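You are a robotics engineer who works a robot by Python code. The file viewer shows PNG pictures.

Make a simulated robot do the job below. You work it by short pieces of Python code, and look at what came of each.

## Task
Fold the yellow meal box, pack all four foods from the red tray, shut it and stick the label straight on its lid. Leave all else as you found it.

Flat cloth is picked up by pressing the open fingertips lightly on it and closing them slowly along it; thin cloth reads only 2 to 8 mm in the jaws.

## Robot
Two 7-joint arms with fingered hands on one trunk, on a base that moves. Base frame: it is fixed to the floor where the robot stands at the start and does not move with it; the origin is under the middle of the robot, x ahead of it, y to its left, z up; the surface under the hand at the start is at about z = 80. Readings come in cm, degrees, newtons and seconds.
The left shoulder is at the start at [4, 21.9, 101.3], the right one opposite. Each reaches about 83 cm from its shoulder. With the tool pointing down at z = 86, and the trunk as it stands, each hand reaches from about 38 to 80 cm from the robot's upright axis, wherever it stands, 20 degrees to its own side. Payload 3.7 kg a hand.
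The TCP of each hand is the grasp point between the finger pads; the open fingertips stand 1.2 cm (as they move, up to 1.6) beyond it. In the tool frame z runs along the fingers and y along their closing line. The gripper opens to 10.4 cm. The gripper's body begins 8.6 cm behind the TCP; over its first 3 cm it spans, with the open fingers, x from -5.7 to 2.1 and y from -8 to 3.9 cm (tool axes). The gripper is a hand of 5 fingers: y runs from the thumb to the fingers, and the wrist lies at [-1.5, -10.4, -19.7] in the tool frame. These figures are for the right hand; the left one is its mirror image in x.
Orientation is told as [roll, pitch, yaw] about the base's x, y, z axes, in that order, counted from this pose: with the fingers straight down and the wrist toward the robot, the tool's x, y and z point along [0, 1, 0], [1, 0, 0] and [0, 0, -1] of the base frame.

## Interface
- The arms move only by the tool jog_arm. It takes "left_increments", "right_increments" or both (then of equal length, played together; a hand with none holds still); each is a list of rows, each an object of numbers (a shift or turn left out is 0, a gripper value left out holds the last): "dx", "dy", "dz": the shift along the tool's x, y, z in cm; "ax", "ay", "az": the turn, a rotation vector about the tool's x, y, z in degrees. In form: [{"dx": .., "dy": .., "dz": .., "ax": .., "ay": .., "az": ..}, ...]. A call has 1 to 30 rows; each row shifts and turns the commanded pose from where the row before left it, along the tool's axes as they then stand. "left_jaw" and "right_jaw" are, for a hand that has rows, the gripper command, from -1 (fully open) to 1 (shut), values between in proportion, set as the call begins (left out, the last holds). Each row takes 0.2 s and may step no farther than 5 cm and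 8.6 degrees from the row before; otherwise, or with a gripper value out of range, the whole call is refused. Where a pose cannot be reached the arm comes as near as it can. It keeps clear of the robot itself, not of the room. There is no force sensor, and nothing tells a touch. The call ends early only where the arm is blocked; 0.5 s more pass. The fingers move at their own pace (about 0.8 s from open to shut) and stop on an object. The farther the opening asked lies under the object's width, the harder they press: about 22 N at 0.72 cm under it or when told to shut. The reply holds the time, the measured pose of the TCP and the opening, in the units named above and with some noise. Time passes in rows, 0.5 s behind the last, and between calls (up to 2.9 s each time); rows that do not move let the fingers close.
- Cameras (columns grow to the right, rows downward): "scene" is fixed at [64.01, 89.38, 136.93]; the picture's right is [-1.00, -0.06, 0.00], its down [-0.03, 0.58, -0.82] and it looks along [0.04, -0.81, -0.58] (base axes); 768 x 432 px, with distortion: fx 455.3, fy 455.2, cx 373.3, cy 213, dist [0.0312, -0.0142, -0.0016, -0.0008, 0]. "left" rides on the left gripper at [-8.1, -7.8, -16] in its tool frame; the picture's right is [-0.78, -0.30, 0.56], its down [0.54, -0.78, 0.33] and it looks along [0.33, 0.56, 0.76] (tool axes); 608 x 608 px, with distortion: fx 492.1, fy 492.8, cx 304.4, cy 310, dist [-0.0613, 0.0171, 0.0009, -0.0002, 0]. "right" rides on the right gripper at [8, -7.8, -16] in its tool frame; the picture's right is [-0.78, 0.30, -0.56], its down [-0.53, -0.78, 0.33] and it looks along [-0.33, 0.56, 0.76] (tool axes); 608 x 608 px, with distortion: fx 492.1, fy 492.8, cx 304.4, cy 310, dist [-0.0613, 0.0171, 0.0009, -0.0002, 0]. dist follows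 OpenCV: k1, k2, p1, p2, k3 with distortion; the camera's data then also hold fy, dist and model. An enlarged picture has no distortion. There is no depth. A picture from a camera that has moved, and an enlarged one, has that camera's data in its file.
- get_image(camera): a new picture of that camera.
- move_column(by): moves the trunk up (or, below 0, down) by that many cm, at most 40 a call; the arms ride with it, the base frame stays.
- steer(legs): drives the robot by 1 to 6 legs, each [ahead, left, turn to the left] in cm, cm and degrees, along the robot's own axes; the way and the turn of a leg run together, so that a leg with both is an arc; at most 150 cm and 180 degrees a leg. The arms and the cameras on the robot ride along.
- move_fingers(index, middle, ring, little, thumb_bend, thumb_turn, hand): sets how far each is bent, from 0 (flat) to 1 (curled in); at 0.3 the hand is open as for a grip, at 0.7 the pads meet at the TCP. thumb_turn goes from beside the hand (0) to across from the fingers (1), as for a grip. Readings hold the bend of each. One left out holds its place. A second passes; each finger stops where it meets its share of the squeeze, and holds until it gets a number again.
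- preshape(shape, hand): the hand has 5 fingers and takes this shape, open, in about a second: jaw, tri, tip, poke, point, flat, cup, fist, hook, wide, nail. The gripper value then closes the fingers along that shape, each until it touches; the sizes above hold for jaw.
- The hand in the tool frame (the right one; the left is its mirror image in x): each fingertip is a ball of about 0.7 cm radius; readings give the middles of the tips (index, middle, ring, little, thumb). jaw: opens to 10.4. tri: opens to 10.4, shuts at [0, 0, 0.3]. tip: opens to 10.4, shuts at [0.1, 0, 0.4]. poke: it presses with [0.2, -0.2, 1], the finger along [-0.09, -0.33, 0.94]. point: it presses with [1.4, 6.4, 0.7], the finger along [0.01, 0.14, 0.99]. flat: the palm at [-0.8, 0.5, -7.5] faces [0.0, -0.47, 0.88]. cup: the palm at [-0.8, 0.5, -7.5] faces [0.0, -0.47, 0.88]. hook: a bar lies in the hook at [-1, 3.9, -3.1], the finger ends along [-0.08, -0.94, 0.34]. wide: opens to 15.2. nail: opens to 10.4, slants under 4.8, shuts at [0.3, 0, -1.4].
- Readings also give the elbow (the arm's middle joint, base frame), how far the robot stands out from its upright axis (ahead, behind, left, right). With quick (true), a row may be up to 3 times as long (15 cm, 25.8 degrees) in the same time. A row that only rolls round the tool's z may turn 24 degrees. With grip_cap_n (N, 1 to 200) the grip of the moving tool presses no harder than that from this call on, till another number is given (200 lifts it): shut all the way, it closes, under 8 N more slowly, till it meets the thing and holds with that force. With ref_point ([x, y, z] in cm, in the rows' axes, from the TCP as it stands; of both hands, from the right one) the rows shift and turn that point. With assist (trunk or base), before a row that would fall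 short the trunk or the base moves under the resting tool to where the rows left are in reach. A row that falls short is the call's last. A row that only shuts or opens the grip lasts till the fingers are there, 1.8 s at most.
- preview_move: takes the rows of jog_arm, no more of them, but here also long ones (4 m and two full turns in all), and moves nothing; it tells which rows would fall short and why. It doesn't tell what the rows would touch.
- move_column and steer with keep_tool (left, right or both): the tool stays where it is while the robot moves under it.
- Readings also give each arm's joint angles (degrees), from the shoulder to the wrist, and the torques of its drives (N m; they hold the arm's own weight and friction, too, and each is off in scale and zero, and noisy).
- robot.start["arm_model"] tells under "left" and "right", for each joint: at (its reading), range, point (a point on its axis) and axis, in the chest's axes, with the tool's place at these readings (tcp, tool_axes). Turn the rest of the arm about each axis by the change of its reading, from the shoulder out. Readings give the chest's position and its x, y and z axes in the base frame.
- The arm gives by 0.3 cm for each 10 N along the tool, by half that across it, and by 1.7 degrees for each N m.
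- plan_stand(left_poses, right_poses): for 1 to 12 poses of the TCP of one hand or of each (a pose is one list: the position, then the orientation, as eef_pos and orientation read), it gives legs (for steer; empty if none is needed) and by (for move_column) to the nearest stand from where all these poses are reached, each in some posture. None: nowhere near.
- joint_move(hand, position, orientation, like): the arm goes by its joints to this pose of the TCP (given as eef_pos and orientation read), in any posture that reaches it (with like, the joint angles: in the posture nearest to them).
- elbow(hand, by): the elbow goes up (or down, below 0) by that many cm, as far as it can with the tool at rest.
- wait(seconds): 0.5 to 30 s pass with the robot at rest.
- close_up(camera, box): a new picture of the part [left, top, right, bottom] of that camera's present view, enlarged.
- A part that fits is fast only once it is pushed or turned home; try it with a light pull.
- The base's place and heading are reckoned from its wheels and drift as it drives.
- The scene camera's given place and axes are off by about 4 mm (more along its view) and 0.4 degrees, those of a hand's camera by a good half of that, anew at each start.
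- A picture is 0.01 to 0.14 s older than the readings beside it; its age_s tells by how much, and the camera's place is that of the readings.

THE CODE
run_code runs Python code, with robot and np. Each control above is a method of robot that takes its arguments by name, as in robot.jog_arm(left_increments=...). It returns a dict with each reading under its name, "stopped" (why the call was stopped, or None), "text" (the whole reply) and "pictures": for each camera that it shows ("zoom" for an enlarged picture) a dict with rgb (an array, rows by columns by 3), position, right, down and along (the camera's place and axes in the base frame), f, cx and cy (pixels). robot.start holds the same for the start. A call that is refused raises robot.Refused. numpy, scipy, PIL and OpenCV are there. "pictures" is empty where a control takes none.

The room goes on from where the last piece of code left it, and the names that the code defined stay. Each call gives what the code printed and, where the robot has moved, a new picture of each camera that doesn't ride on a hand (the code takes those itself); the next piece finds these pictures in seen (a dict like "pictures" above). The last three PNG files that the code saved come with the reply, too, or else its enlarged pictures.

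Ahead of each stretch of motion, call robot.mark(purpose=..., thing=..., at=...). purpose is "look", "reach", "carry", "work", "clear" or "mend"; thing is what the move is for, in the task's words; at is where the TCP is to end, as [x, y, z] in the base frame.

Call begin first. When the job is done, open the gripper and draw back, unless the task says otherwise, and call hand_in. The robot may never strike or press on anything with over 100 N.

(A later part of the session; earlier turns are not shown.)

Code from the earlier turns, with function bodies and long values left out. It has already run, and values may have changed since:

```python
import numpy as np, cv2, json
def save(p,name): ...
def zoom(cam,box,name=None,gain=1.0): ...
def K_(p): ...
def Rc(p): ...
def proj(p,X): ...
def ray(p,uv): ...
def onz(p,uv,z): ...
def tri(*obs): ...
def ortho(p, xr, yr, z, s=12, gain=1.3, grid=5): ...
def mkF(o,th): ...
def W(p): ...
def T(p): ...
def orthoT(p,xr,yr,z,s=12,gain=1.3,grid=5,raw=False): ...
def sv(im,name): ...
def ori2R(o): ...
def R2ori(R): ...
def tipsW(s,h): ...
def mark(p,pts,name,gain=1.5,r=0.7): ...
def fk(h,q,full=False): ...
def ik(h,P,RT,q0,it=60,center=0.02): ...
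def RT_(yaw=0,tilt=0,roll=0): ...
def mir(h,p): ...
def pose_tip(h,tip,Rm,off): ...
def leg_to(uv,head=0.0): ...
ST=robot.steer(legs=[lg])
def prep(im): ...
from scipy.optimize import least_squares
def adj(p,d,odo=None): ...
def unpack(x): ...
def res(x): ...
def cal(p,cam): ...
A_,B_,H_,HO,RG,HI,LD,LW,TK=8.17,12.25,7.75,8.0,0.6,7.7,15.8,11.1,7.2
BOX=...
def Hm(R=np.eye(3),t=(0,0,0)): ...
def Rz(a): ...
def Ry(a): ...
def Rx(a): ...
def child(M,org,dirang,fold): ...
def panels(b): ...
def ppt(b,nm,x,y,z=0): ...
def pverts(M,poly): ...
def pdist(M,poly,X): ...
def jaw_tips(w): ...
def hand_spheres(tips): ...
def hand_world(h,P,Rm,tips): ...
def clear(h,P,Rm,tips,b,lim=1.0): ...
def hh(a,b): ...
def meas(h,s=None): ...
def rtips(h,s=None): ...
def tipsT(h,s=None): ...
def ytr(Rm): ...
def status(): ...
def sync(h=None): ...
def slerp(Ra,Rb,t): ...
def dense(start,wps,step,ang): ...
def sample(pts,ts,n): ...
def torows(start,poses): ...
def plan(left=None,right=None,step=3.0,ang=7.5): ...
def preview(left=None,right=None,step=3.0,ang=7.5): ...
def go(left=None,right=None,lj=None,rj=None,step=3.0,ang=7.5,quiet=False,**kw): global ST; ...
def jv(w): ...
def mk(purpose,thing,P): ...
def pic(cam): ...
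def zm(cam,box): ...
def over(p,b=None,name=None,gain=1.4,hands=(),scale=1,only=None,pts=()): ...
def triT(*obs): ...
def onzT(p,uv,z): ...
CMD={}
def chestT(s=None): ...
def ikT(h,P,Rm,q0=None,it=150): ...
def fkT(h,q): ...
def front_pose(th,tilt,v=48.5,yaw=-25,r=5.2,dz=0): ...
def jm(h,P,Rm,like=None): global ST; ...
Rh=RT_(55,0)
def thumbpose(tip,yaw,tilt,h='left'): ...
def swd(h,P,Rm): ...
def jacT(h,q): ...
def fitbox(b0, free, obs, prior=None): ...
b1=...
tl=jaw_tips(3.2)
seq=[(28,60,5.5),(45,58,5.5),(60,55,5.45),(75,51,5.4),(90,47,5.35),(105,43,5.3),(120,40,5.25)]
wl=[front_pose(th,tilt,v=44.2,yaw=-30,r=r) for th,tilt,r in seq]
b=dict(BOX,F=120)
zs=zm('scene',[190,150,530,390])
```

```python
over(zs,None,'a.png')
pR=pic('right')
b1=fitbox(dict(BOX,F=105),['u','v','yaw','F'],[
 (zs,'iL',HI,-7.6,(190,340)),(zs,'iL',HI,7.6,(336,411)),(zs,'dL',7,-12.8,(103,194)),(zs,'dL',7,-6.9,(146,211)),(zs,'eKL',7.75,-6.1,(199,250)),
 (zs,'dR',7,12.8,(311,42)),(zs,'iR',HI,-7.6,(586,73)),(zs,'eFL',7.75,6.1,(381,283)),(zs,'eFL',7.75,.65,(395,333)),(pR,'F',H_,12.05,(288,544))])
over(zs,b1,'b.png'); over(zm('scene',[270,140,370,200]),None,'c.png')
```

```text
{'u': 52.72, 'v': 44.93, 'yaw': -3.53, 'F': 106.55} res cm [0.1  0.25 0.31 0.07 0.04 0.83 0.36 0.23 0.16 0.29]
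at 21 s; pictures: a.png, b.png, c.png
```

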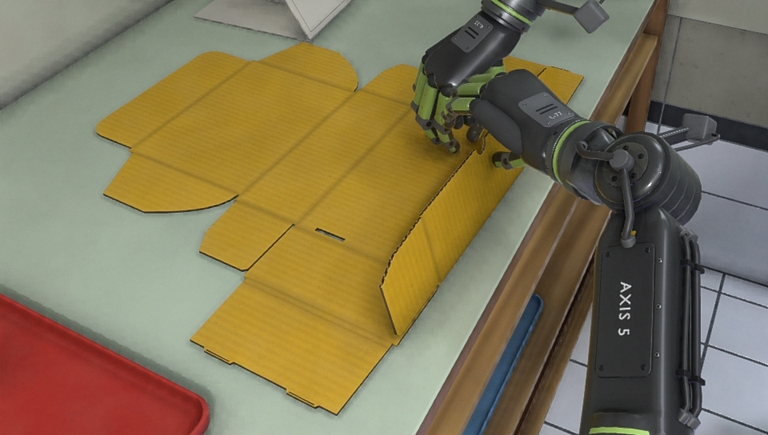

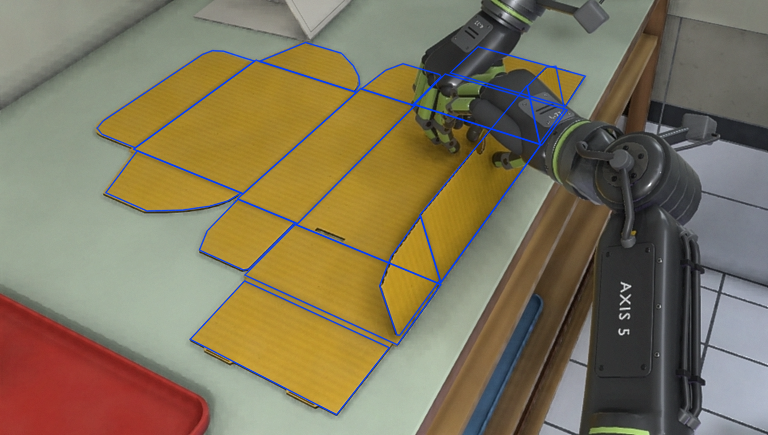

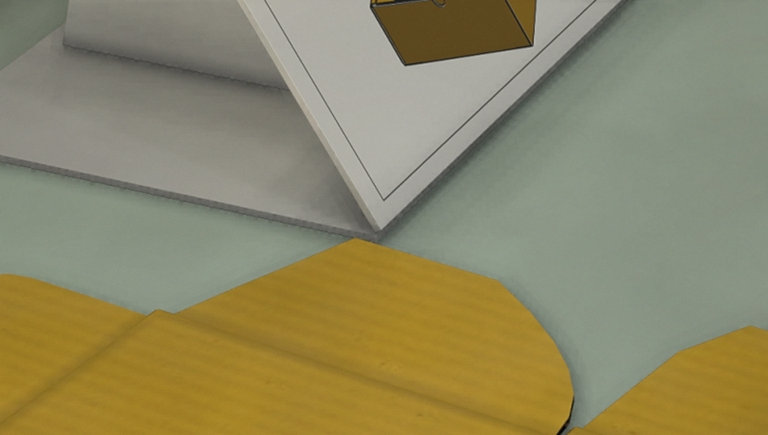

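```python
BOX.update(u=52.72,v=44.93,yaw=-3.5,F=85)
tl=jaw_tips(3.4)
wl=[thumbpose((43.3,44.4,85.2),-25,30),thumbpose((41.9,44.6,84.6),-14,12)]
for P,Rm in wl: print(P,clear('left',P,Rm,tl,BOX,2),hh(('left',P,Rm,tl),('right',*meas('right'),rtips('right'))))
mk('work','yellow meal box',wl[-1][0])
go(wl,None,step=1.5,ang=6)
zs=zm('scene',[190,150,530,390]); over(zs,BOX,'a.png'); pR=pic('right'); over(pR,BOX,'b.png'); over(pic('left'),BOX,'c.png',only=['F','floor','eFR'])
```

```text
[45.12 43.55 86.67] {'F': ('thumb_tip', -0.1)} (2.5, 'middle_m', 'palm')
[44.19 44.03 85.37] {'F': ('thumb_tip', 1.4)} (2.5, 'index_p', 'palm')
t 23.1 stopped None
left P [44.04 43.88 85.43] ytr [-14.   12.    0.2] err [-0.15 -0.15  0.06] [ 0.2 -0.   0. ] w 3.26 q [ 63  14 -57 110  26 -96  53] tau [14.57, -0.79, 5.18, 2.53, -0.92, 0.5, 0.02]
   tips [[46.12, 42.76, 85.5], [46.54, 44.35, 85.54], [46.97, 45.84, 85.92], [47.2, 47.55, 87.14], [41.83, 44.46, 84.6]] bend [0.57, 0.58, 0.58, 0.58, 0.57, 1.0]
right P [51.46 37.5  81.35] ytr [55.1  0.7 -0.1] err [0.16 0.   0.66] [ 0.5 -0.5  0.1] w 2.04 q [ 81  32 -76  79  87 -61 -11] tau [8.19, 1.48, 2.0, 0.53, -0.09, -1.04, -0.17]
   tips [[51.91, 39.19, 81.08], [53.28, 38.25, 81.03], [54.65, 37.35, 81.39], [56.0, 36.74, 82.63], [50.73, 36.44, 81.13]] bend [0.64, 0.63, 0.62, 0.62, 0.63, 1.0]
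at 23 s; pictures: scene, a.png, b.png, c.png
```

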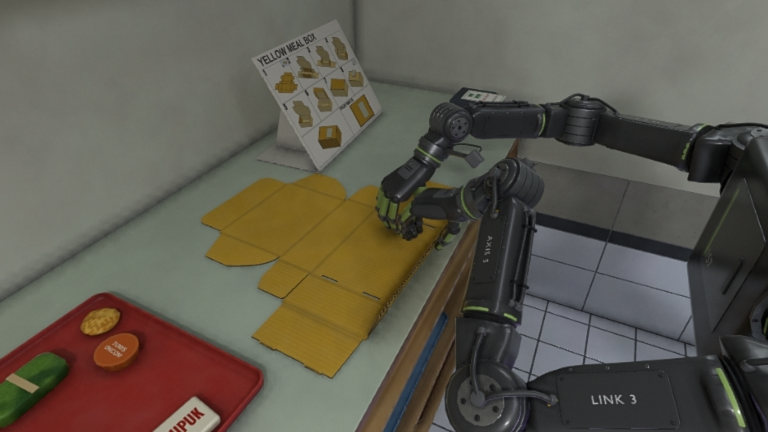

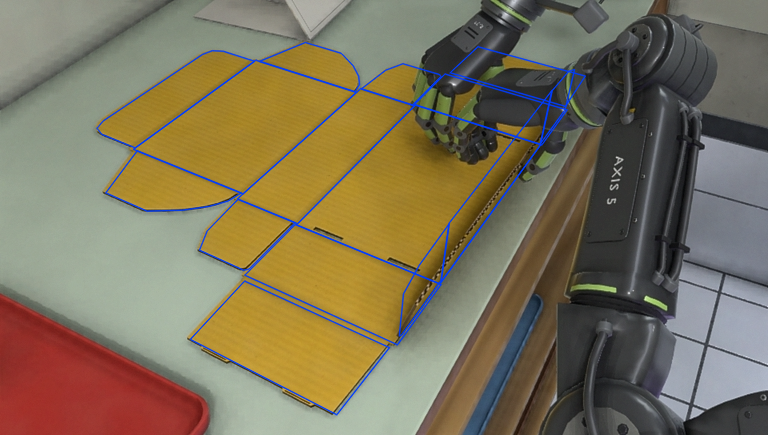

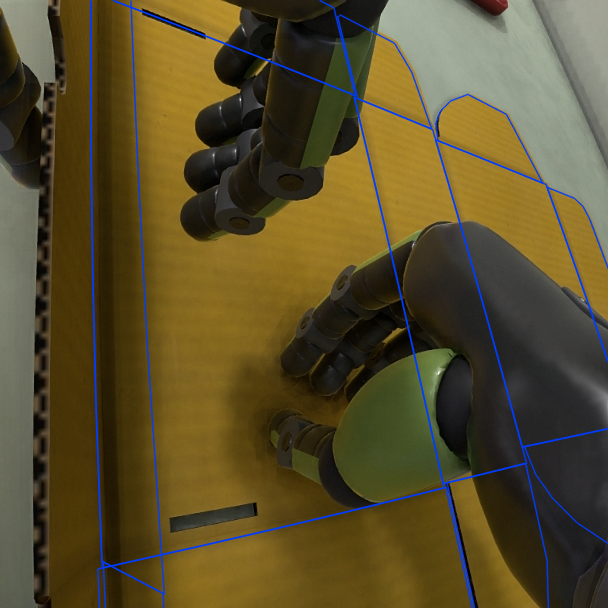

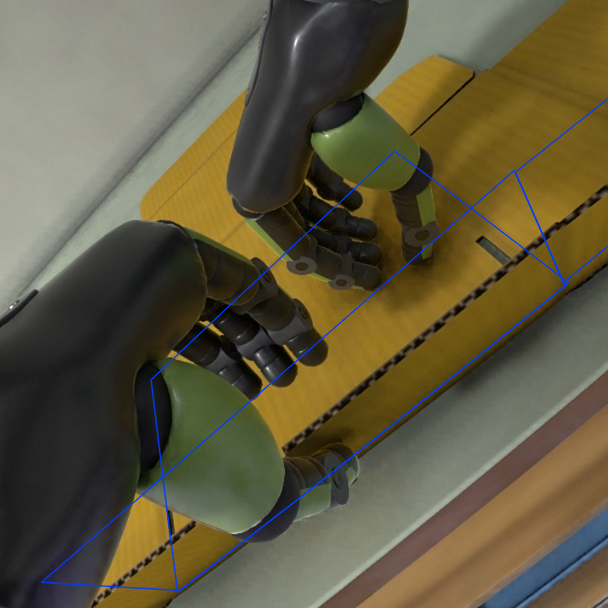

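```python
def linefit(b0,free,obs,prior=None,pobs=()):
    # obs: (picture, panel, (x0,y0),(x1,y1), [pixels on that edge]); pobs: point observations
    def f(x):
        b=dict(b0,**dict(zip(free,x))); r=[]; P=panels(b)
        for p,nm,a,c,uvs in obs:
            Aa=W((P[nm][0]@np.array([*a,0,1]))[:3]); Bb=W((P[nm][0]@np.array([*c,0,1]))[:3]); e=(Bb-Aa)/np.linalg.norm(Bb-Aa)
            for v in ray(p,uvs):
                n=np.cross(e,v); n/=np.linalg.norm(n); r.append(n@(Aa-p['position'])/0.15)
        for p,nm,xx,yy,uv in pobs:
            X=W((P[nm][0]@np.array([xx,yy,0,1]))[:3]); d=(X-p['position'])@np.array(p['along'])
            r+=list((proj(p,X)[0]-np.array(uv))*d/p['f']/0.15)
        for k,xv in zip(free,x): r.append((xv-b0[k])/(prior or {}).get(k,50))
        return np.array(r)
    so=least_squares(f,[b0[k] for k in free],loss='soft_l1')
    b=dict(b0,**dict(zip(free,[float(v) for v in so.x])))
    print({k:round(b[k],2) for k in free},'res cm',np.round(so.fun[:-len(free)]*0.15,2))
    return b
pL=pic('left')
b1=linefit(dict(BOX,F=70),['F'],[(pR,'F',(H_,-12),(H_,12),[(42,300),(41,500),(48,110)]),(pL,'F',(H_,-12),(H_,12),[(400,360),(540,243),(130,573)])])
print(clear('left',*meas('left'),rtips('left'),b1,2))
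over(zm('right',[0,0,200,220]),None,'a.png',gain=2); over(zm('left',[240,390,400,550]),None,'b.png',gain=1.8)
```

```text
{'F': 68.99} res cm [-0.16 -0.15 -0.19  0.29  0.28  0.09]
{'F': ('thumb_m', -0.3)}
at 23 s; pictures: a.png, b.png
```

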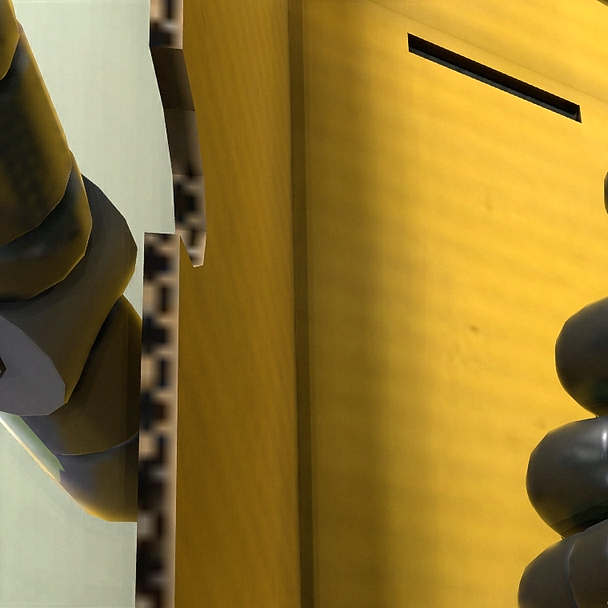

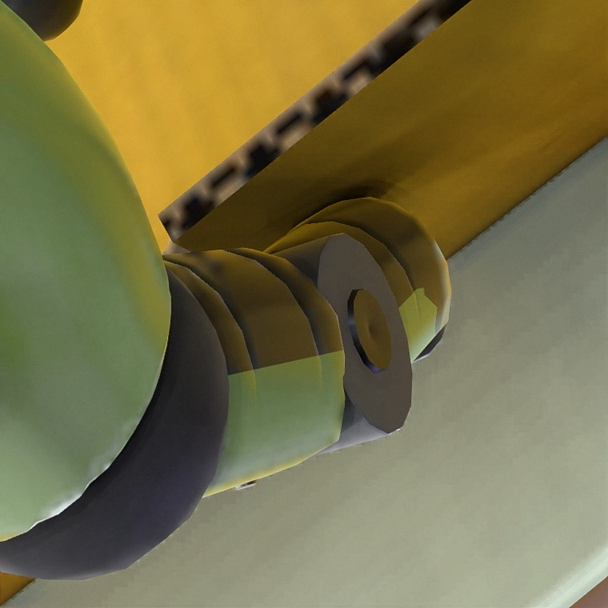

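```python
wl=[thumbpose((39.9,44.6,83.7),-14,20)]
for P,Rm in wl: print(P,clear('left',P,Rm,tl,dict(BOX,F=69),2),clear('left',P,Rm,tl,dict(BOX,F=45),2))
mk('work','yellow meal box',wl[-1][0])
go(wl,None,step=1.2,ang=6)
pR=pic('right'); pL=pic('left'); over(pR,dict(BOX,F=60),'b.png'); over(pL,dict(BOX,F=60),'c.png',only=['F','floor','eFR'])
```

```text
[42.06 44.06 84.8 ] {'F': ('index_tip', 0.8)} {'F': ('thumb_m', -1.0)}
t 24.0 stopped None
left P [41.97 44.11 84.95] ytr [-13.9  20.2  -0.1] err [-0.09  0.05  0.15] [-0.1 -0.2  0.1] w 3.17 q [ 59  17 -61 119  16 -95  58] tau [12.49, -1.39, 5.35, 2.6, -1.02, 0.48, 0.16]
   tips [[44.02, 43.0, 85.35], [44.44, 44.6, 85.38], [44.81, 46.11, 85.76], [44.88, 47.85, 86.93], [40.0, 44.67, 83.86]] bend [0.57, 0.58, 0.58, 0.58, 0.58, 1.0]
right P [51.46 37.5  81.35] ytr [55.   0.7 -0.2] err [0.16 0.   0.66] [ 0.5 -0.6 -0. ] w 2.04 q [ 81  32 -76  79  87 -61 -11] tau [8.22, 0.46, 2.57, 0.07, -0.13, -0.99, -0.15]
   tips [[51.91, 39.19, 81.08], [53.28, 38.24, 81.03], [54.65, 37.34, 81.39], [55.99, 36.74, 82.64], [50.73, 36.44, 81.13]] bend [0.64, 0.63, 0.62, 0.62, 0.63, 1.0]
at 24 s; pictures: scene, b.png, c.png
```

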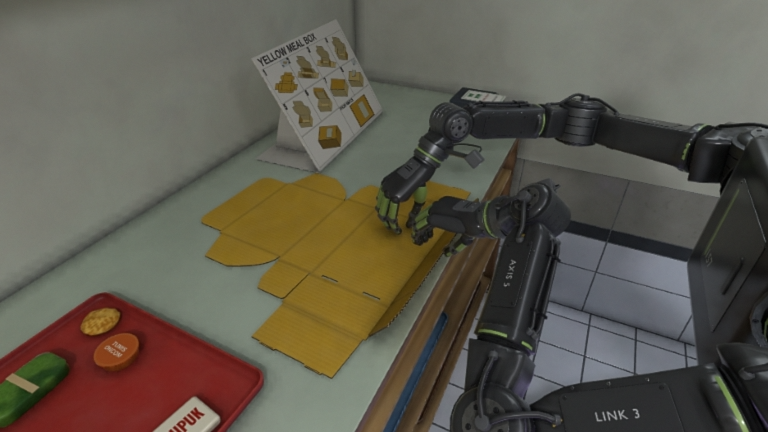

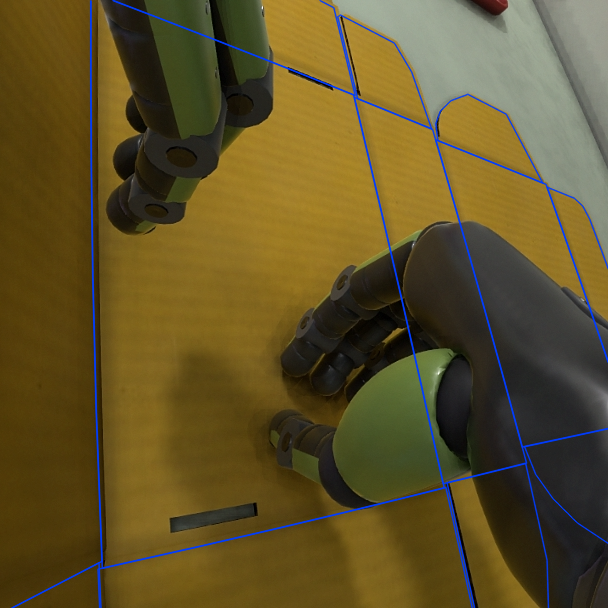

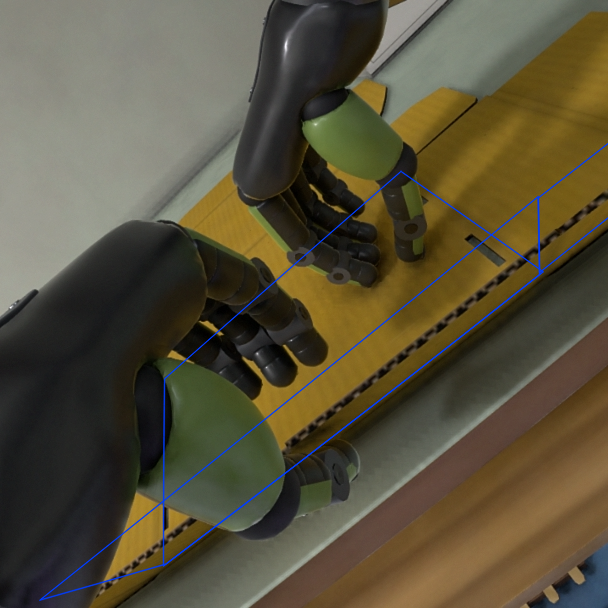

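```python
b1=linefit(dict(BOX,F=50),['F'],[(pL,'F',(H_,-12),(H_,12),[(400,354),(540,247),(140,562)])])
print(clear('left',*meas('left'),rtips('left'),b1,2))
over(zm('left',[240,390,400,550]),None,'b.png',gain=1.8)
zs=zm('scene',[350,170,500,350]); over(zs,b1,'a.png')
zs=zm('scene',[410,215,490,275]); over(zs,None,'c.png',gain=2)
```

```text
{'F': 50.77} res cm [-0.08  0.03  0.04]
{'F': ('thumb_m', -0.4)}
at 24 s; pictures: b.png, a.png, c.png
```

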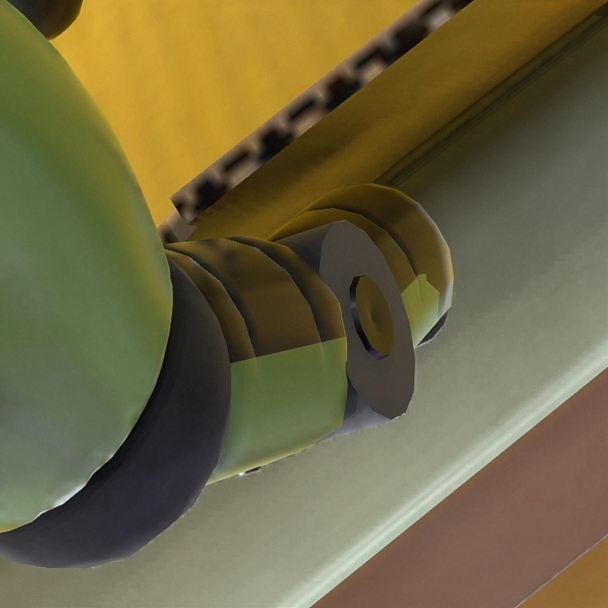

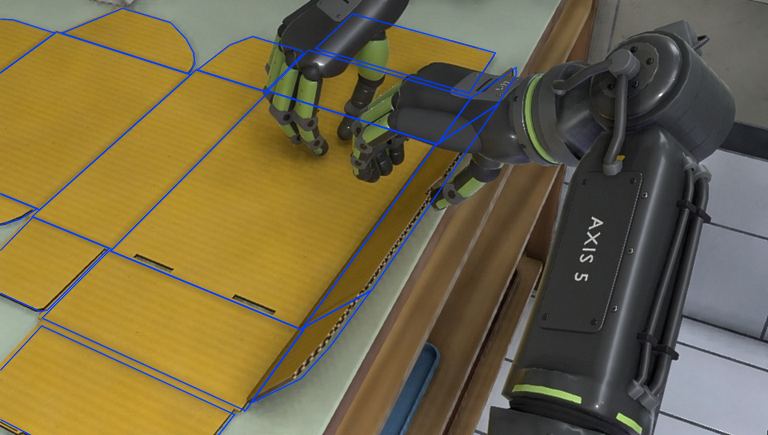

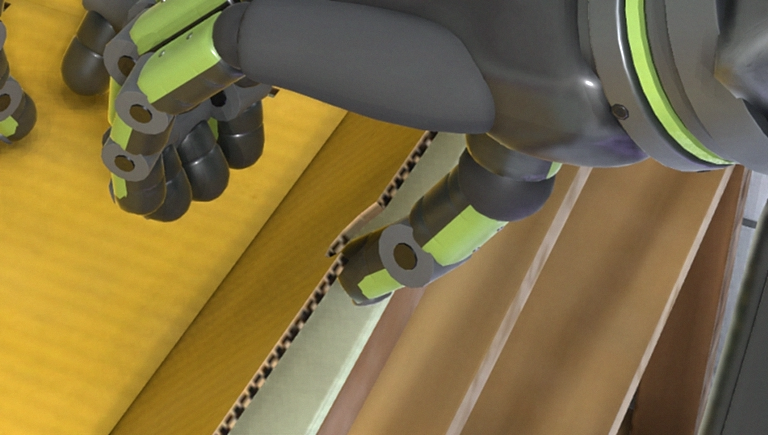

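```python
go([CMD['left']],None,lj=jv(5.2))
pL=pic('left'); over(pL,b1,'c.png',only=['F','floor','eFR'])
over(zm('left',[240,390,400,550]),None,'b.png',gain=1.8)
```

```text
t 24.8 stopped None
left P [41.97 44.09 84.92] ytr [-13.8  20.    0. ] err [-0.09  0.03  0.12] [-0.  -0.   0.2] w 5.1 q [ 59  17 -61 119  16 -95  58] tau [13.85, -0.81, 5.36, 3.04, -0.91, 0.52, 0.11]
   tips [[44.96, 42.79, 85.74], [45.36, 44.39, 85.73], [45.64, 46.03, 86.08], [45.98, 47.55, 87.32], [38.93, 44.84, 83.46]] bend [0.5, 0.5, 0.5, 0.5, 0.5, 1.0]
right P [51.46 37.5  81.35] ytr [55.   0.7 -0.2] err [0.16 0.   0.66] [ 0.5 -0.6 -0. ] w 2.04 q [ 81  32 -76  79  87 -61 -11] tau [8.2, 1.26, 2.03, 0.19, -0.11, -0.98, -0.21]
   tips [[51.91, 39.19, 81.08], [53.28, 38.24, 81.03], [54.65, 37.34, 81.39], [55.99, 36.74, 82.64], [50.73, 36.44, 81.13]] bend [0.64, 0.63, 0.62, 0.62, 0.63, 1.0]
at 25 s; pictures: scene, c.png, b.png
```

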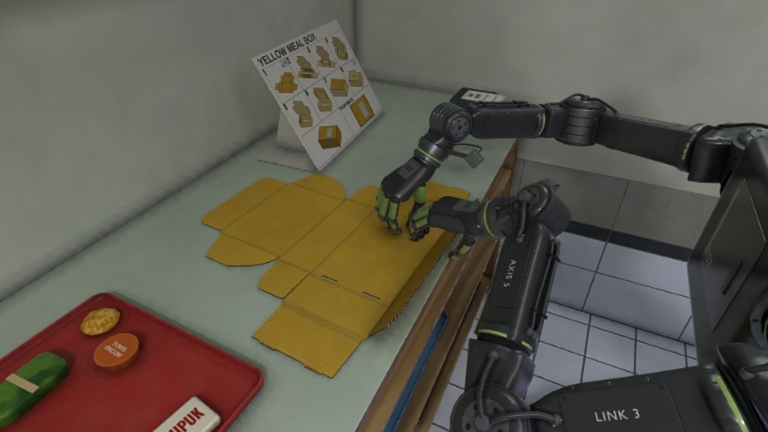

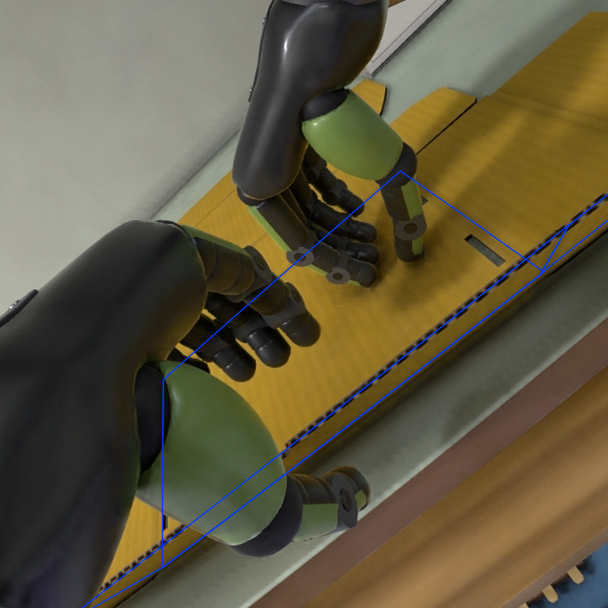

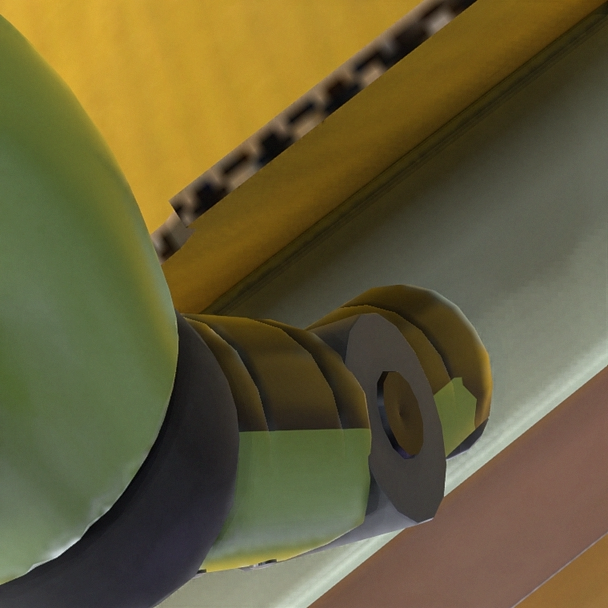

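```python
LOG=[]
BOX.update(F=50.7)
tl=jaw_tips(3.2)
Rh=RT_(70,0)
for Ph in [np.array([57.3,42.0,81.3]),np.array([57.5,43.0,81.3])]:
  print(Ph,clear('right',Ph,Rh,jaw_tips(3),BOX,3))
  for th,tilt in [(55,40),(90,40),(120,40),(135,38),(150,36),(165,35),(177,35)]:
    P,Rm=front_pose(th,tilt,v=43.3,yaw=-25,r=5.8)
    b=dict(BOX,F=th)
    print(th,P,clear('left',P,Rm,tl,b,1.5),hh(('left',P,Rm,tl),('right',Ph,Rh,jaw_tips(3))),clear('right',Ph,Rh,jaw_tips(3),b,2).get('F'))
```

```text
[57.3 42.  81.3] {'floor': ('middle_tip', -0.1), 'K': ('ring_tip', 0.4), 'table': ('middle_tip', 0.1)}
55 [42.01 42.61 86.13] {'F': ('thumb_tip', -0.1)} (5.6, 'index_p', 'camera') None
90 [45.17 42.61 87.68] {'F': ('thumb_tip', -0.1)} (3.3, 'index_p', 'camera') None
120 [48.19 42.61 87.34] {'F': ('thumb_tip', -0.1)} (2.4, 'palm', 'camera') None
135 [49.58 42.58 86.54] {'F': ('thumb_tip', -0.1)} (1.7, 'ring_m', 'palm') None
150 [50.73 42.56 85.42] {'F': ('thumb_tip', -0.0)} (0.7, 'ring_m', 'palm') None
165 [51.55 42.55 84.08] {'F': ('thumb_tip', 0.0)} (-0.0, 'little_m', 'palm') None
177 [51.92 42.55 82.91] {'floor': ('thumb_tip', 0.3), 'F': ('thumb_tip', 0.0), 'table': ('thumb_tip', 0.5)} (-0.1, 'little_m', 'palm') None
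[57.5 43.  81.3] {'floor': ('middle_tip', -0.1), 'K': ('ring_tip', 0.4), 'table': ('middle_tip', 0.1)}
55 [42.01 42.61 86.13] {'F': ('thumb_tip', -0.1)} (5.3, 'index_p', 'camera') None
90 [45.17 42.61 87.68] {'F': ('thumb_tip', -0.1)} (2.7, 'index_p', 'camera') None
120 [48.19 42.61 87.34] {'F': ('thumb_tip', -0.1)} (1.7, 'palm', 'camera') None
135 [49.58 42.58 86.54] {'F': ('thumb_tip', -0.1)} (1.6, 'ring_m', 'palm') None
150 [50.73 42.56 85.42] {'F': ('thumb_tip', -0.0)} (0.7, 'little_m', 'palm') None
165 [51.55 42.55 84.08] {'F': ('thumb_tip', 0.0)} (0.0, 'little_m', 'palm') None
177 [51.92 42.55 82.91] {'floor': ('thumb_tip', 0.3), 'F': ('thumb_tip', 0.0), 'table': ('thumb_tip', 0.5)} (-0.2, 'little_m', 'palm') None
at 25 s; pictures: none, as the robot has not moved
```

```python
_go=go
def go(*a,**k):
    r=_go(*a,**k); LOG.append({x:ST[x] for x in ST if x not in('pictures','text')}); return r
Rh=RT_(62,0)
wr=[(np.array([51.8,37.9,82.6]),RT_(55,0),1.2),(np.array([57.3,42,82.4]),Rh,2.5),(np.array([57.3,42,80.7]),Rh,0.6)]
wl=[front_pose(50,36,v=43.3,yaw=-22,r=5.8)]
print(clear('left',*wl[0],tl,BOX,1.5))
preview(wl,wr)
mk('mend','yellow meal box',wr[-1][0])
go(wl,wr,lj=jv(3.2),rj=jv(3.0))
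over(pic('left'),BOX,'c.png',only=['F','floor','eFR','K'])
```

```text
{'F': ('thumb_m', -0.2)}
rows 8 every row is in reach
left fingertips at the last pose, as now bent (base frame): [[56.8, 20.3, 87.4], [58.0, 21.5, 87.4], [58.9, 22.8, 87.7], [59.7, 24.2, 88.9], [53.3, 24.6, 83.5]]
right fingertips at the last pose, as now bent (base frame): [[70.1, 17.5, 80.5], [71.2, 16.2, 80.4], [72.2, 15.0, 80.8], [73.4, 14.0, 82.0], [68.2, 15.2, 80.6]]
t 27.0 stopped None
left P [41.6  42.7  85.79] ytr [-22.1  36.    0.2] err [-0.2   0.06  0.15] [ 0.2 -0.1 -0.1] w 3.23 q [ 54  23 -66 125   1 -78  59] tau [12.17, -1.02, 5.41, 3.3, -1.06, 0.61, 0.06]
   tips [[43.35, 41.36, 86.83], [43.96, 42.97, 86.85], [44.44, 44.44, 87.24], [44.6, 46.19, 88.32], [39.95, 43.31, 84.09]] bend [0.58, 0.58, 0.57, 0.57, 0.58, 1.0]
right P [57.44 42.   81.33] ytr [61.9  0.3 -0.1] err [0.14 0.   0.63] [ 0.2 -0.2 -0.1] w 2.96 q [ 84  15 -75  49  95 -64 -32] tau [9.19, 0.95, 1.51, 0.05, -0.36, -1.13, -0.39]
   tips [[57.87, 44.09, 81.05], [59.3, 43.22, 81.04], [60.92, 42.82, 81.31], [62.35, 42.15, 82.44], [56.68, 40.79, 81.22]] bend [0.61, 0.61, 0.58, 0.59, 0.61, 1.0]
at 27 s; pictures: scene, c.png
```

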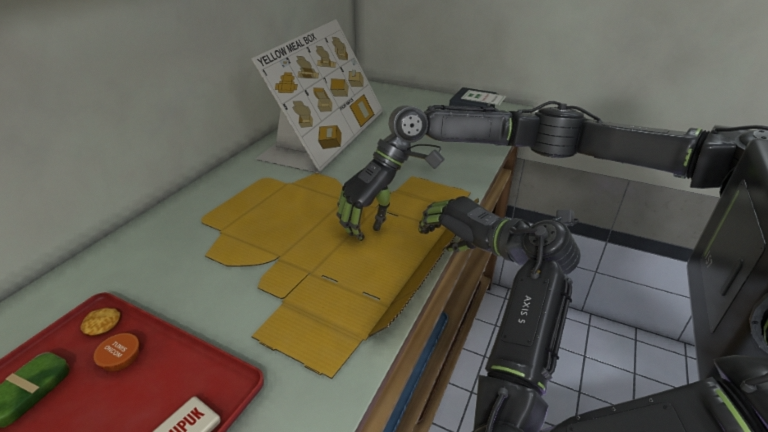

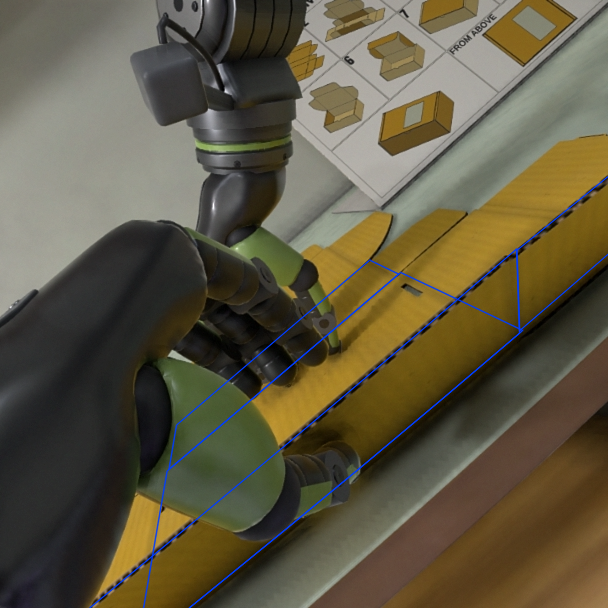

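```python
seq=[(65,38,5.75),(80,39,5.7),(95,40,5.65),(110,40,5.6),(125,40,5.55),(140,39,5.5)]
wl=[front_pose(th,tilt,v=42.8,yaw=-24,r=r) for th,tilt,r in seq]
for (P,Rm),s_ in zip(wl,seq): print(s_,hh(('left',P,Rm,tl),('right',*meas('right'),rtips('right'))))
mk('work','yellow meal box',wl[-1][0])
go(wl,None,step=1.2,ang=5)
b=dict(BOX,F=138)
zs=zm('scene',[190,150,530,390]); over(zs,b,'a.png'); pR=pic('right'); over(pR,b,'b.png')
```

```text
(65, 38, 5.75) (3.6, 'index_p', 'camera')
(80, 39, 5.7) (2.5, 'index_p', 'camera')
(95, 40, 5.65) (1.7, 'index_p', 'camera')
(110, 40, 5.6) (1.0, 'palm', 'camera')
(125, 40, 5.55) (0.9, 'palm', 'camera')
(140, 39, 5.5) (1.4, 'palm', 'camera')
t 29.1 stopped None
left P [49.4  42.08 86.48] ytr [-24.2  39.2   0. ] err [-0.34 -0.04  0.42] [-0.1 -0.2 -0.2] w 3.23 q [ 57  22 -64 110   4 -61  57] tau [13.1, 0.76, 5.77, 0.7, -1.42, 0.12, -0.13]
   tips [[51.04, 40.71, 87.63], [51.71, 42.29, 87.65], [52.22, 43.75, 88.02], [52.39, 45.53, 89.07], [48.04, 42.57, 85.13]] bend [0.58, 0.58, 0.57, 0.57, 0.58, 1.0]
right P [57.35 42.04 81.47] ytr [61.9  0.2 -0.3] err [0.05 0.04 0.77] [ 0.  -0.4 -0.1] w 3.11 q [ 84  14 -75  49  95 -64 -33] tau [8.63, 1.06, 1.33, 0.43, -0.31, -1.03, -0.32]
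   tips [[57.94, 44.54, 81.09], [59.34, 43.53, 81.02], [60.84, 42.86, 81.45], [62.26, 42.2, 82.59], [56.26, 39.91, 81.17]] bend [0.56, 0.59, 0.58, 0.59, 0.58, 1.0]
at 29 s; pictures: scene, a.png, b.png
```

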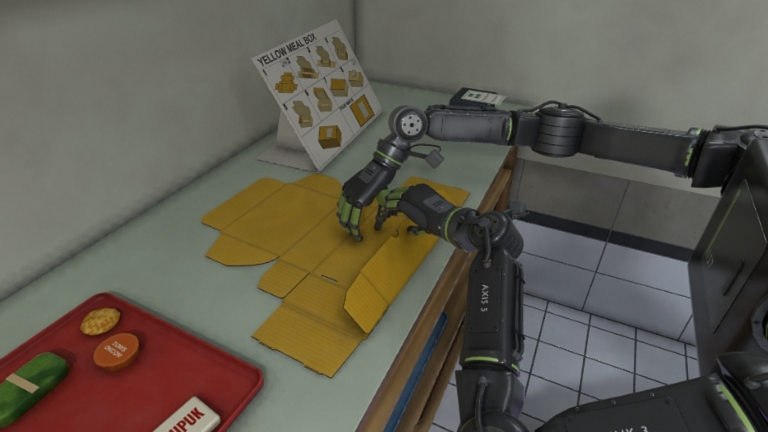

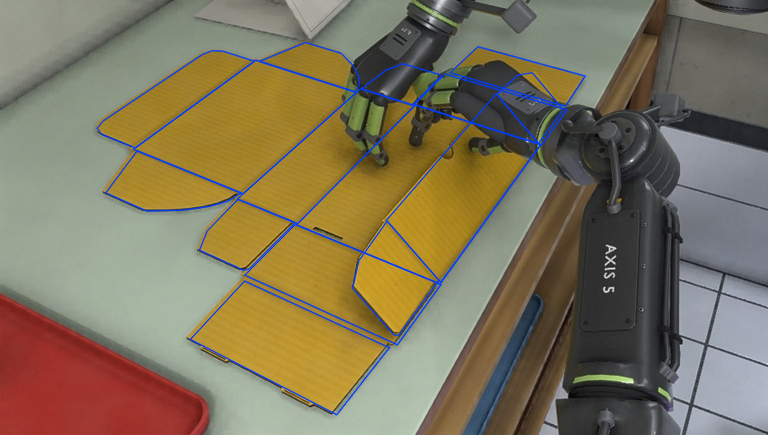

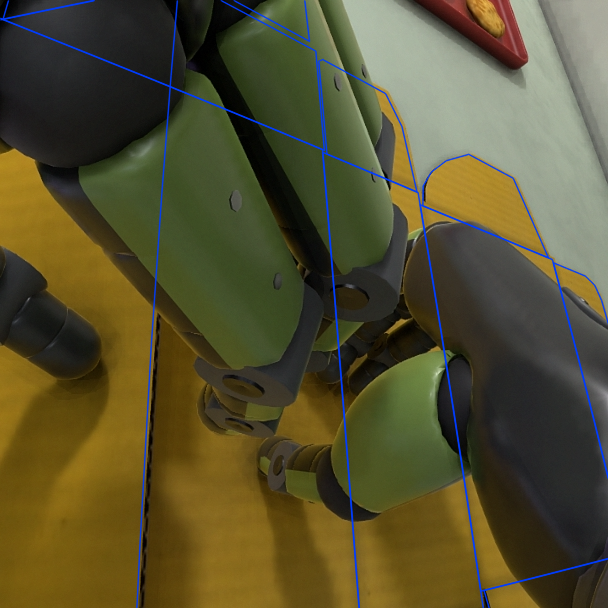

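```python
seq=[(148,39,5.5),(158,39,5.55),(168,39,5.6),(176,39,5.6),(183,39,5.6)]
wl=[front_pose(th,tilt,v=42.8,yaw=-24,r=r) for th,tilt,r in seq]
wr=[(np.array([57.3,41,84.0]),Rh,1.6),(np.array([55,30,88.5]),RT_(64,4)),(np.array([52,16,88.5]),RT_(68,10))]
S=plan(wl,wr,step=3)
wl=[(*w,0.5) for w in wl]
S=plan(wl,wr,step=3)
for (P,Rm),(P2,R2) in zip(S['left'],S['right']): print(P,P2,hh(('left',P,Rm,tl),('right',P2,R2,jaw_tips(3))),clear('right',P2,R2,jaw_tips(3),dict(BOX,F=140),2))
mk('work','yellow meal box',wl[-1][0])
go(wl,wr)
b=dict(BOX,F=177)
zs=zm('scene',[190,150,530,390]); over(zs,b,'a.png'); pR=pic('right'); over(pR,b,'b.png')
```

```text
[50.01 42.12 85.79] [57.3  41.54 82.23] (1.9, 'ring_m', 'palm') {'floor': ('middle_tip', 0.9), 'K': ('ring_tip', 1.3), 'table': ('middle_tip', 1.1)}
[50.28 42.12 85.52] [57.3  41.08 83.75] (2.3, 'little_m', 'palm') {}
[50.52 42.12 85.22] [56.82 38.72 84.93] (2.7, 'ring_m', 'index_p') {}
[50.76 42.12 84.92] [56.26 36.01 86.04] (3.3, 'middle_m', 'index_m') {}
[50.98 42.12 84.6 ] [55.69 33.29 87.15] (4.5, 'index_m', 'index_m') {}
[51.16 42.12 84.26] [55.12 30.57 88.27] (6.5, 'index_m', 'index_p') {}
[51.35 42.12 83.93] [54.51 27.69 88.5 ] (8.8, 'index_p', 'index_p') {}
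[51.47 42.12 83.56] [53.88 24.77 88.5 ] (11.5, 'index_p', 'index_p') {}
[51.58 42.12 83.19] [53.25 21.85 88.5 ] (14.4, 'index_m', 'index_p') {}
[51.66 42.12 82.82] [52.63 18.92 88.5 ] (17.3, 'index_p', 'index_m') {}
[51.72 42.12 82.44] [52.  16.  88.5] (20.3, 'index_m', 'index_m') {}
t 32.6 stopped None
left P [51.67 42.21 83.91] ytr [-24.1  40.4   0.5] err [-0.05  0.09  1.47] [-0.2 -1.5 -0.1] w 3.3 q [ 55  22 -64 104   0 -54  58] tau [5.61, 0.69, 0.42, -0.61, 1.18, -0.9, 0.09]
   tips [[52.77, 41.0, 84.74], [54.7, 42.01, 85.75], [54.71, 43.92, 85.72], [54.29, 45.75, 86.29], [50.87, 42.4, 83.26]] bend [0.63, 0.49, 0.54, 0.6, 0.62, 1.0]
right P [51.93 16.02 88.38] ytr [68.1 10.1  0. ] err [-0.07  0.02 -0.12] [ 0.1 -0.   0.1] w 3.19 q [ 81  46 -60  56 112 -83 -60] tau [12.37, 1.97, 5.01, 1.26, 0.44, 0.09, -0.08]
   tips [[52.2, 18.29, 88.35], [53.75, 17.75, 88.32], [55.29, 17.18, 88.75], [56.71, 16.49, 89.88], [51.12, 14.0, 87.66]] bend [0.59, 0.59, 0.58, 0.59, 0.57, 1.0]
at 33 s; pictures: scene, a.png, b.png
```

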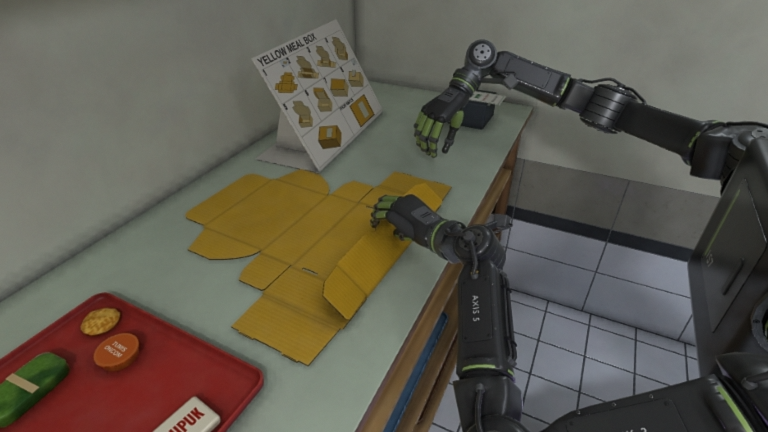

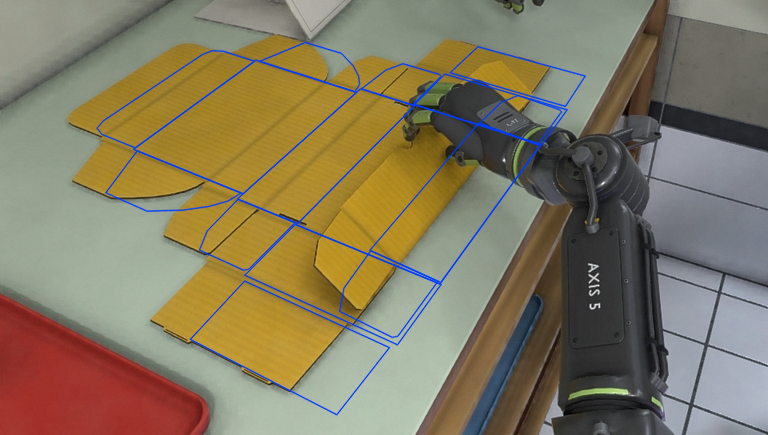

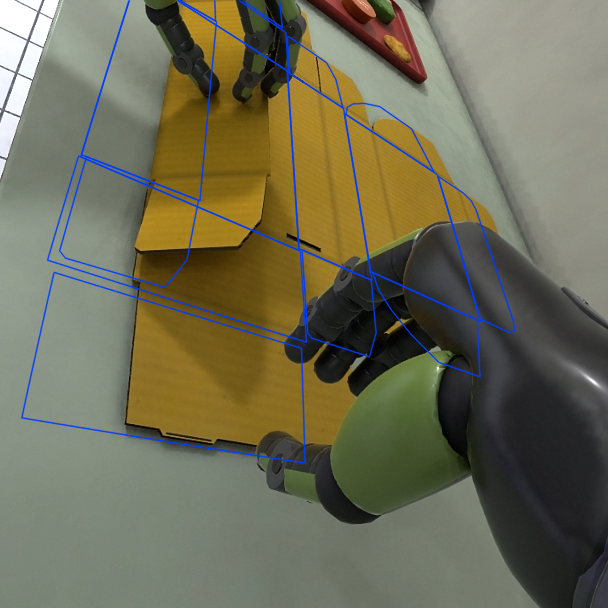

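```python
over(zs,None,'a.png'); over(zm('scene',[240,130,360,200]),None,'c.png')
z5=zm('right',[100,0,340,270]); over(z5,None,'b.png')
```

```text
at 33 s; pictures: a.png, c.png, b.png
```

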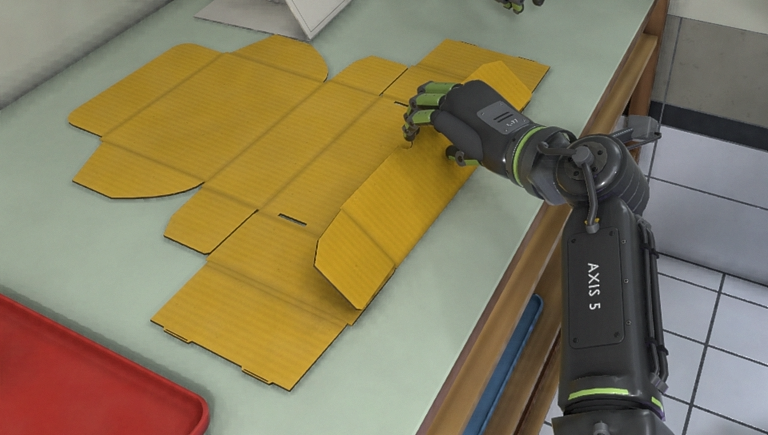

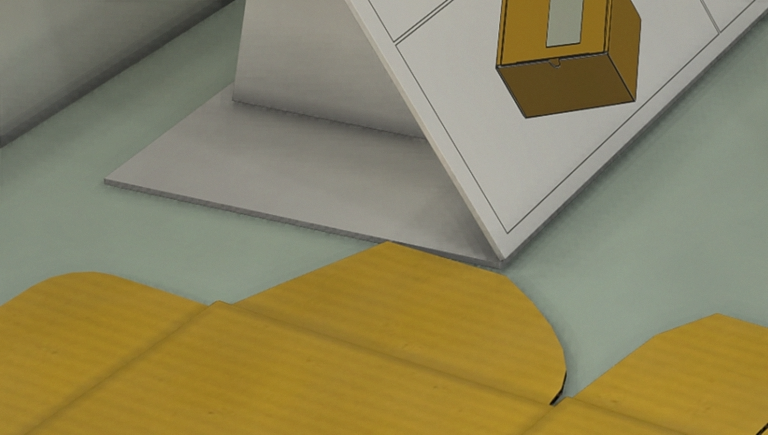

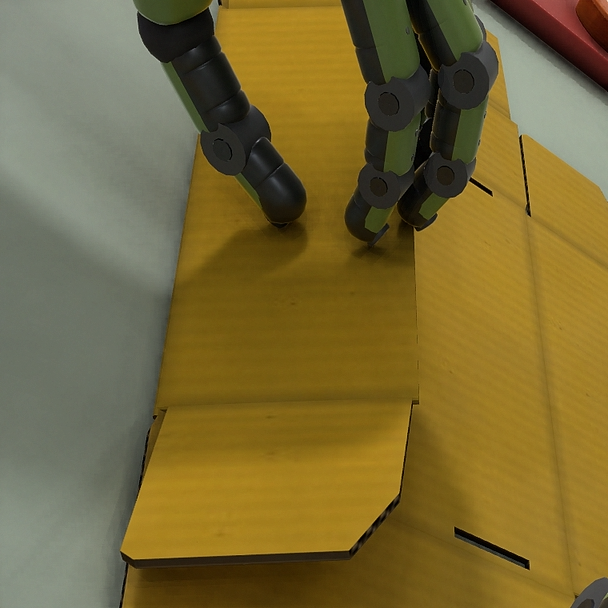

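```python
b1=fitbox(dict(BOX,F=140,u=57),['u','v','yaw','F','eFL','eFR'],[
 (zs,'iL',HI,-7.6,(151,319)),(zs,'iL',HI,7.6,(290,387)),(zs,'dL',7,-12.8,(72,180)),(zs,'dL',7,-6.9,(113,196)),(zs,'eKL',7.75,-6.1,(164,234)),
 (zs,'dR',7,12.8,(275,35)),(zs,'iR',HI,-7.6,(550,67)),(zs,'iR',HI,7.6,(446,39)),(zs,'eFL',7.75,6.1,(314,264)),(zs,'eFL',7.75,.65,(356,308)),(zs,'eFR',7.75,-6.1,(500,61)),
 (z5,'F',H_,12.05,(418,402)),(z5,'eFR',7.75,-6.1,(351,553)),(z5,'eFR',7.75,-.65,(133,561))])
over(zs,b1,'a.png'); over(z5,b1,'b.png')
M=panels(b1)['F'][0]; print((tipsT('left')-M[:3,3])@M[:3,:3])
```

```text
{'u': 57.32, 'v': 44.82, 'yaw': -3.39, 'F': 142.61, 'eFL': -11.83, 'eFR': -15.69} res cm [0.19 0.4  0.14 0.16 0.18 0.23 0.03 0.08 0.03 0.14 0.59 0.19 0.16 0.12]
[[ 5.85  4.08 -1.31]
 [ 7.94  2.96 -0.98]
 [ 7.85  1.05 -1.02]
 [ 7.77 -0.75 -1.79]
 [ 3.38  2.8  -1.33]]
at 33 s; pictures: a.png, b.png
```

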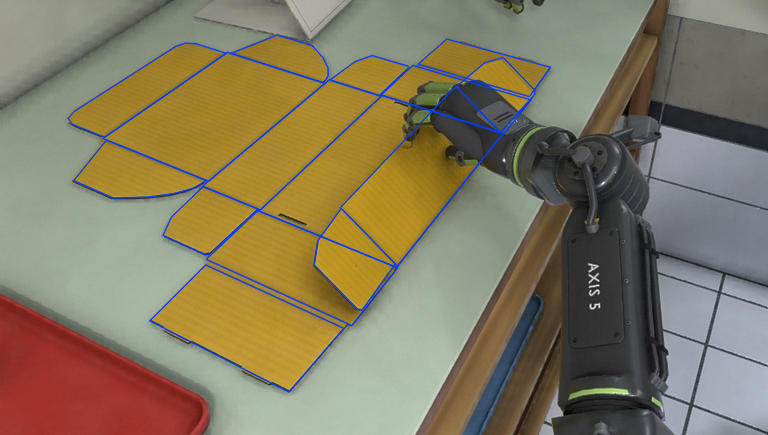

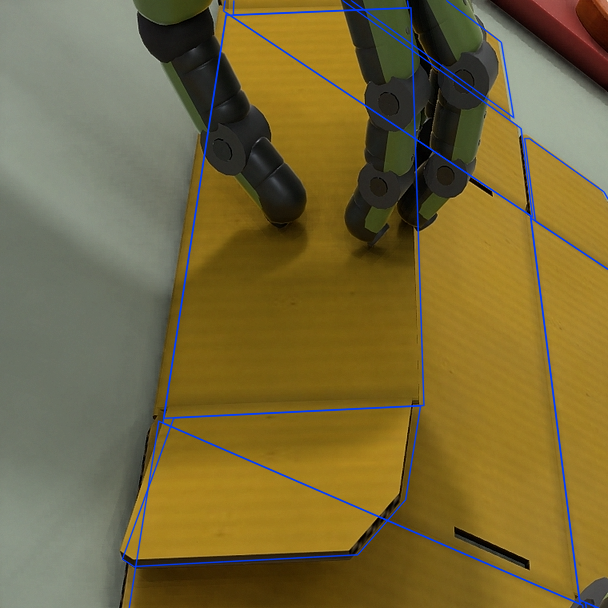

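```python
BOX.update(b1)
Ph=np.array([62.0,41.5,80.75]); Rh=RT_(76,0); tr=jaw_tips(7)
print(clear('right',Ph+[0,0,0.6],Rh,tr,BOX,3),hh(('left',*meas('left'),rtips('left')),('right',Ph,Rh,tr)))
mk('mend','yellow meal box',Ph)
PL0=meas('left')
ST=robot.steer(legs=[[7,0,0]],keep_tool='left'); print(ST['text'][:200]); print(ST['robot x, y, heading'],ST['stopped'])
sync('right'); status()
```

```text
{'floor': ('middle_tip', -0.0), 'K': ('ring_tip', 0.4), 'table': ('middle_tip', 0.2)} (4.3, 'ring_m', 'palm')
clock: 35.9
left_eef_pos: [64.03, 18.3, 83.62]
left_orientation: [0.5, -40.4, -47.4]
left_gripper_width: 3.38
left_shape: jaw
left_bend: [0.62, 0.49, 0.54, 0.6, 0.62, 1.0]
left_fingertips: [[-0.66, 1.
[17.99, 42.05, -23.4] None
t 35.9 stopped None
left P [51.64 42.04 83.62] ytr [-23.9  40.4   0.4] err [-0.08 -0.08  1.18] [-0.2 -1.4  0.1] w 3.38 q [ 50  24 -66 119  -6 -65  60] tau [4.69, 2.1, 0.24, -0.05, 1.18, -0.91, -0.02]
   tips [[52.92, 40.75, 84.6], [54.86, 41.91, 85.49], [54.82, 43.71, 85.3], [54.25, 45.6, 86.0], [50.88, 42.25, 82.99]] bend [0.62, 0.49, 0.54, 0.6, 0.62, 1.0]
right P [59.16 16.08 88.58] ytr [68.1 10.1  0.1] err [0. 0. 0.] [0. 0. 0.] w 3.19 q [ 81  46 -60  56 112 -82 -60] tau [12.04, 2.09, 5.08, 1.01, 0.46, 0.07, -0.08]
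   tips [[59.44, 18.35, 88.55], [60.99, 17.81, 88.52], [62.53, 17.24, 88.95], [63.94, 16.55, 90.08], [58.36, 14.05, 87.86]] bend [0.59, 0.59, 0.58, 0.59, 0.57, 1.0]
at 36 s; pictures: scene
```

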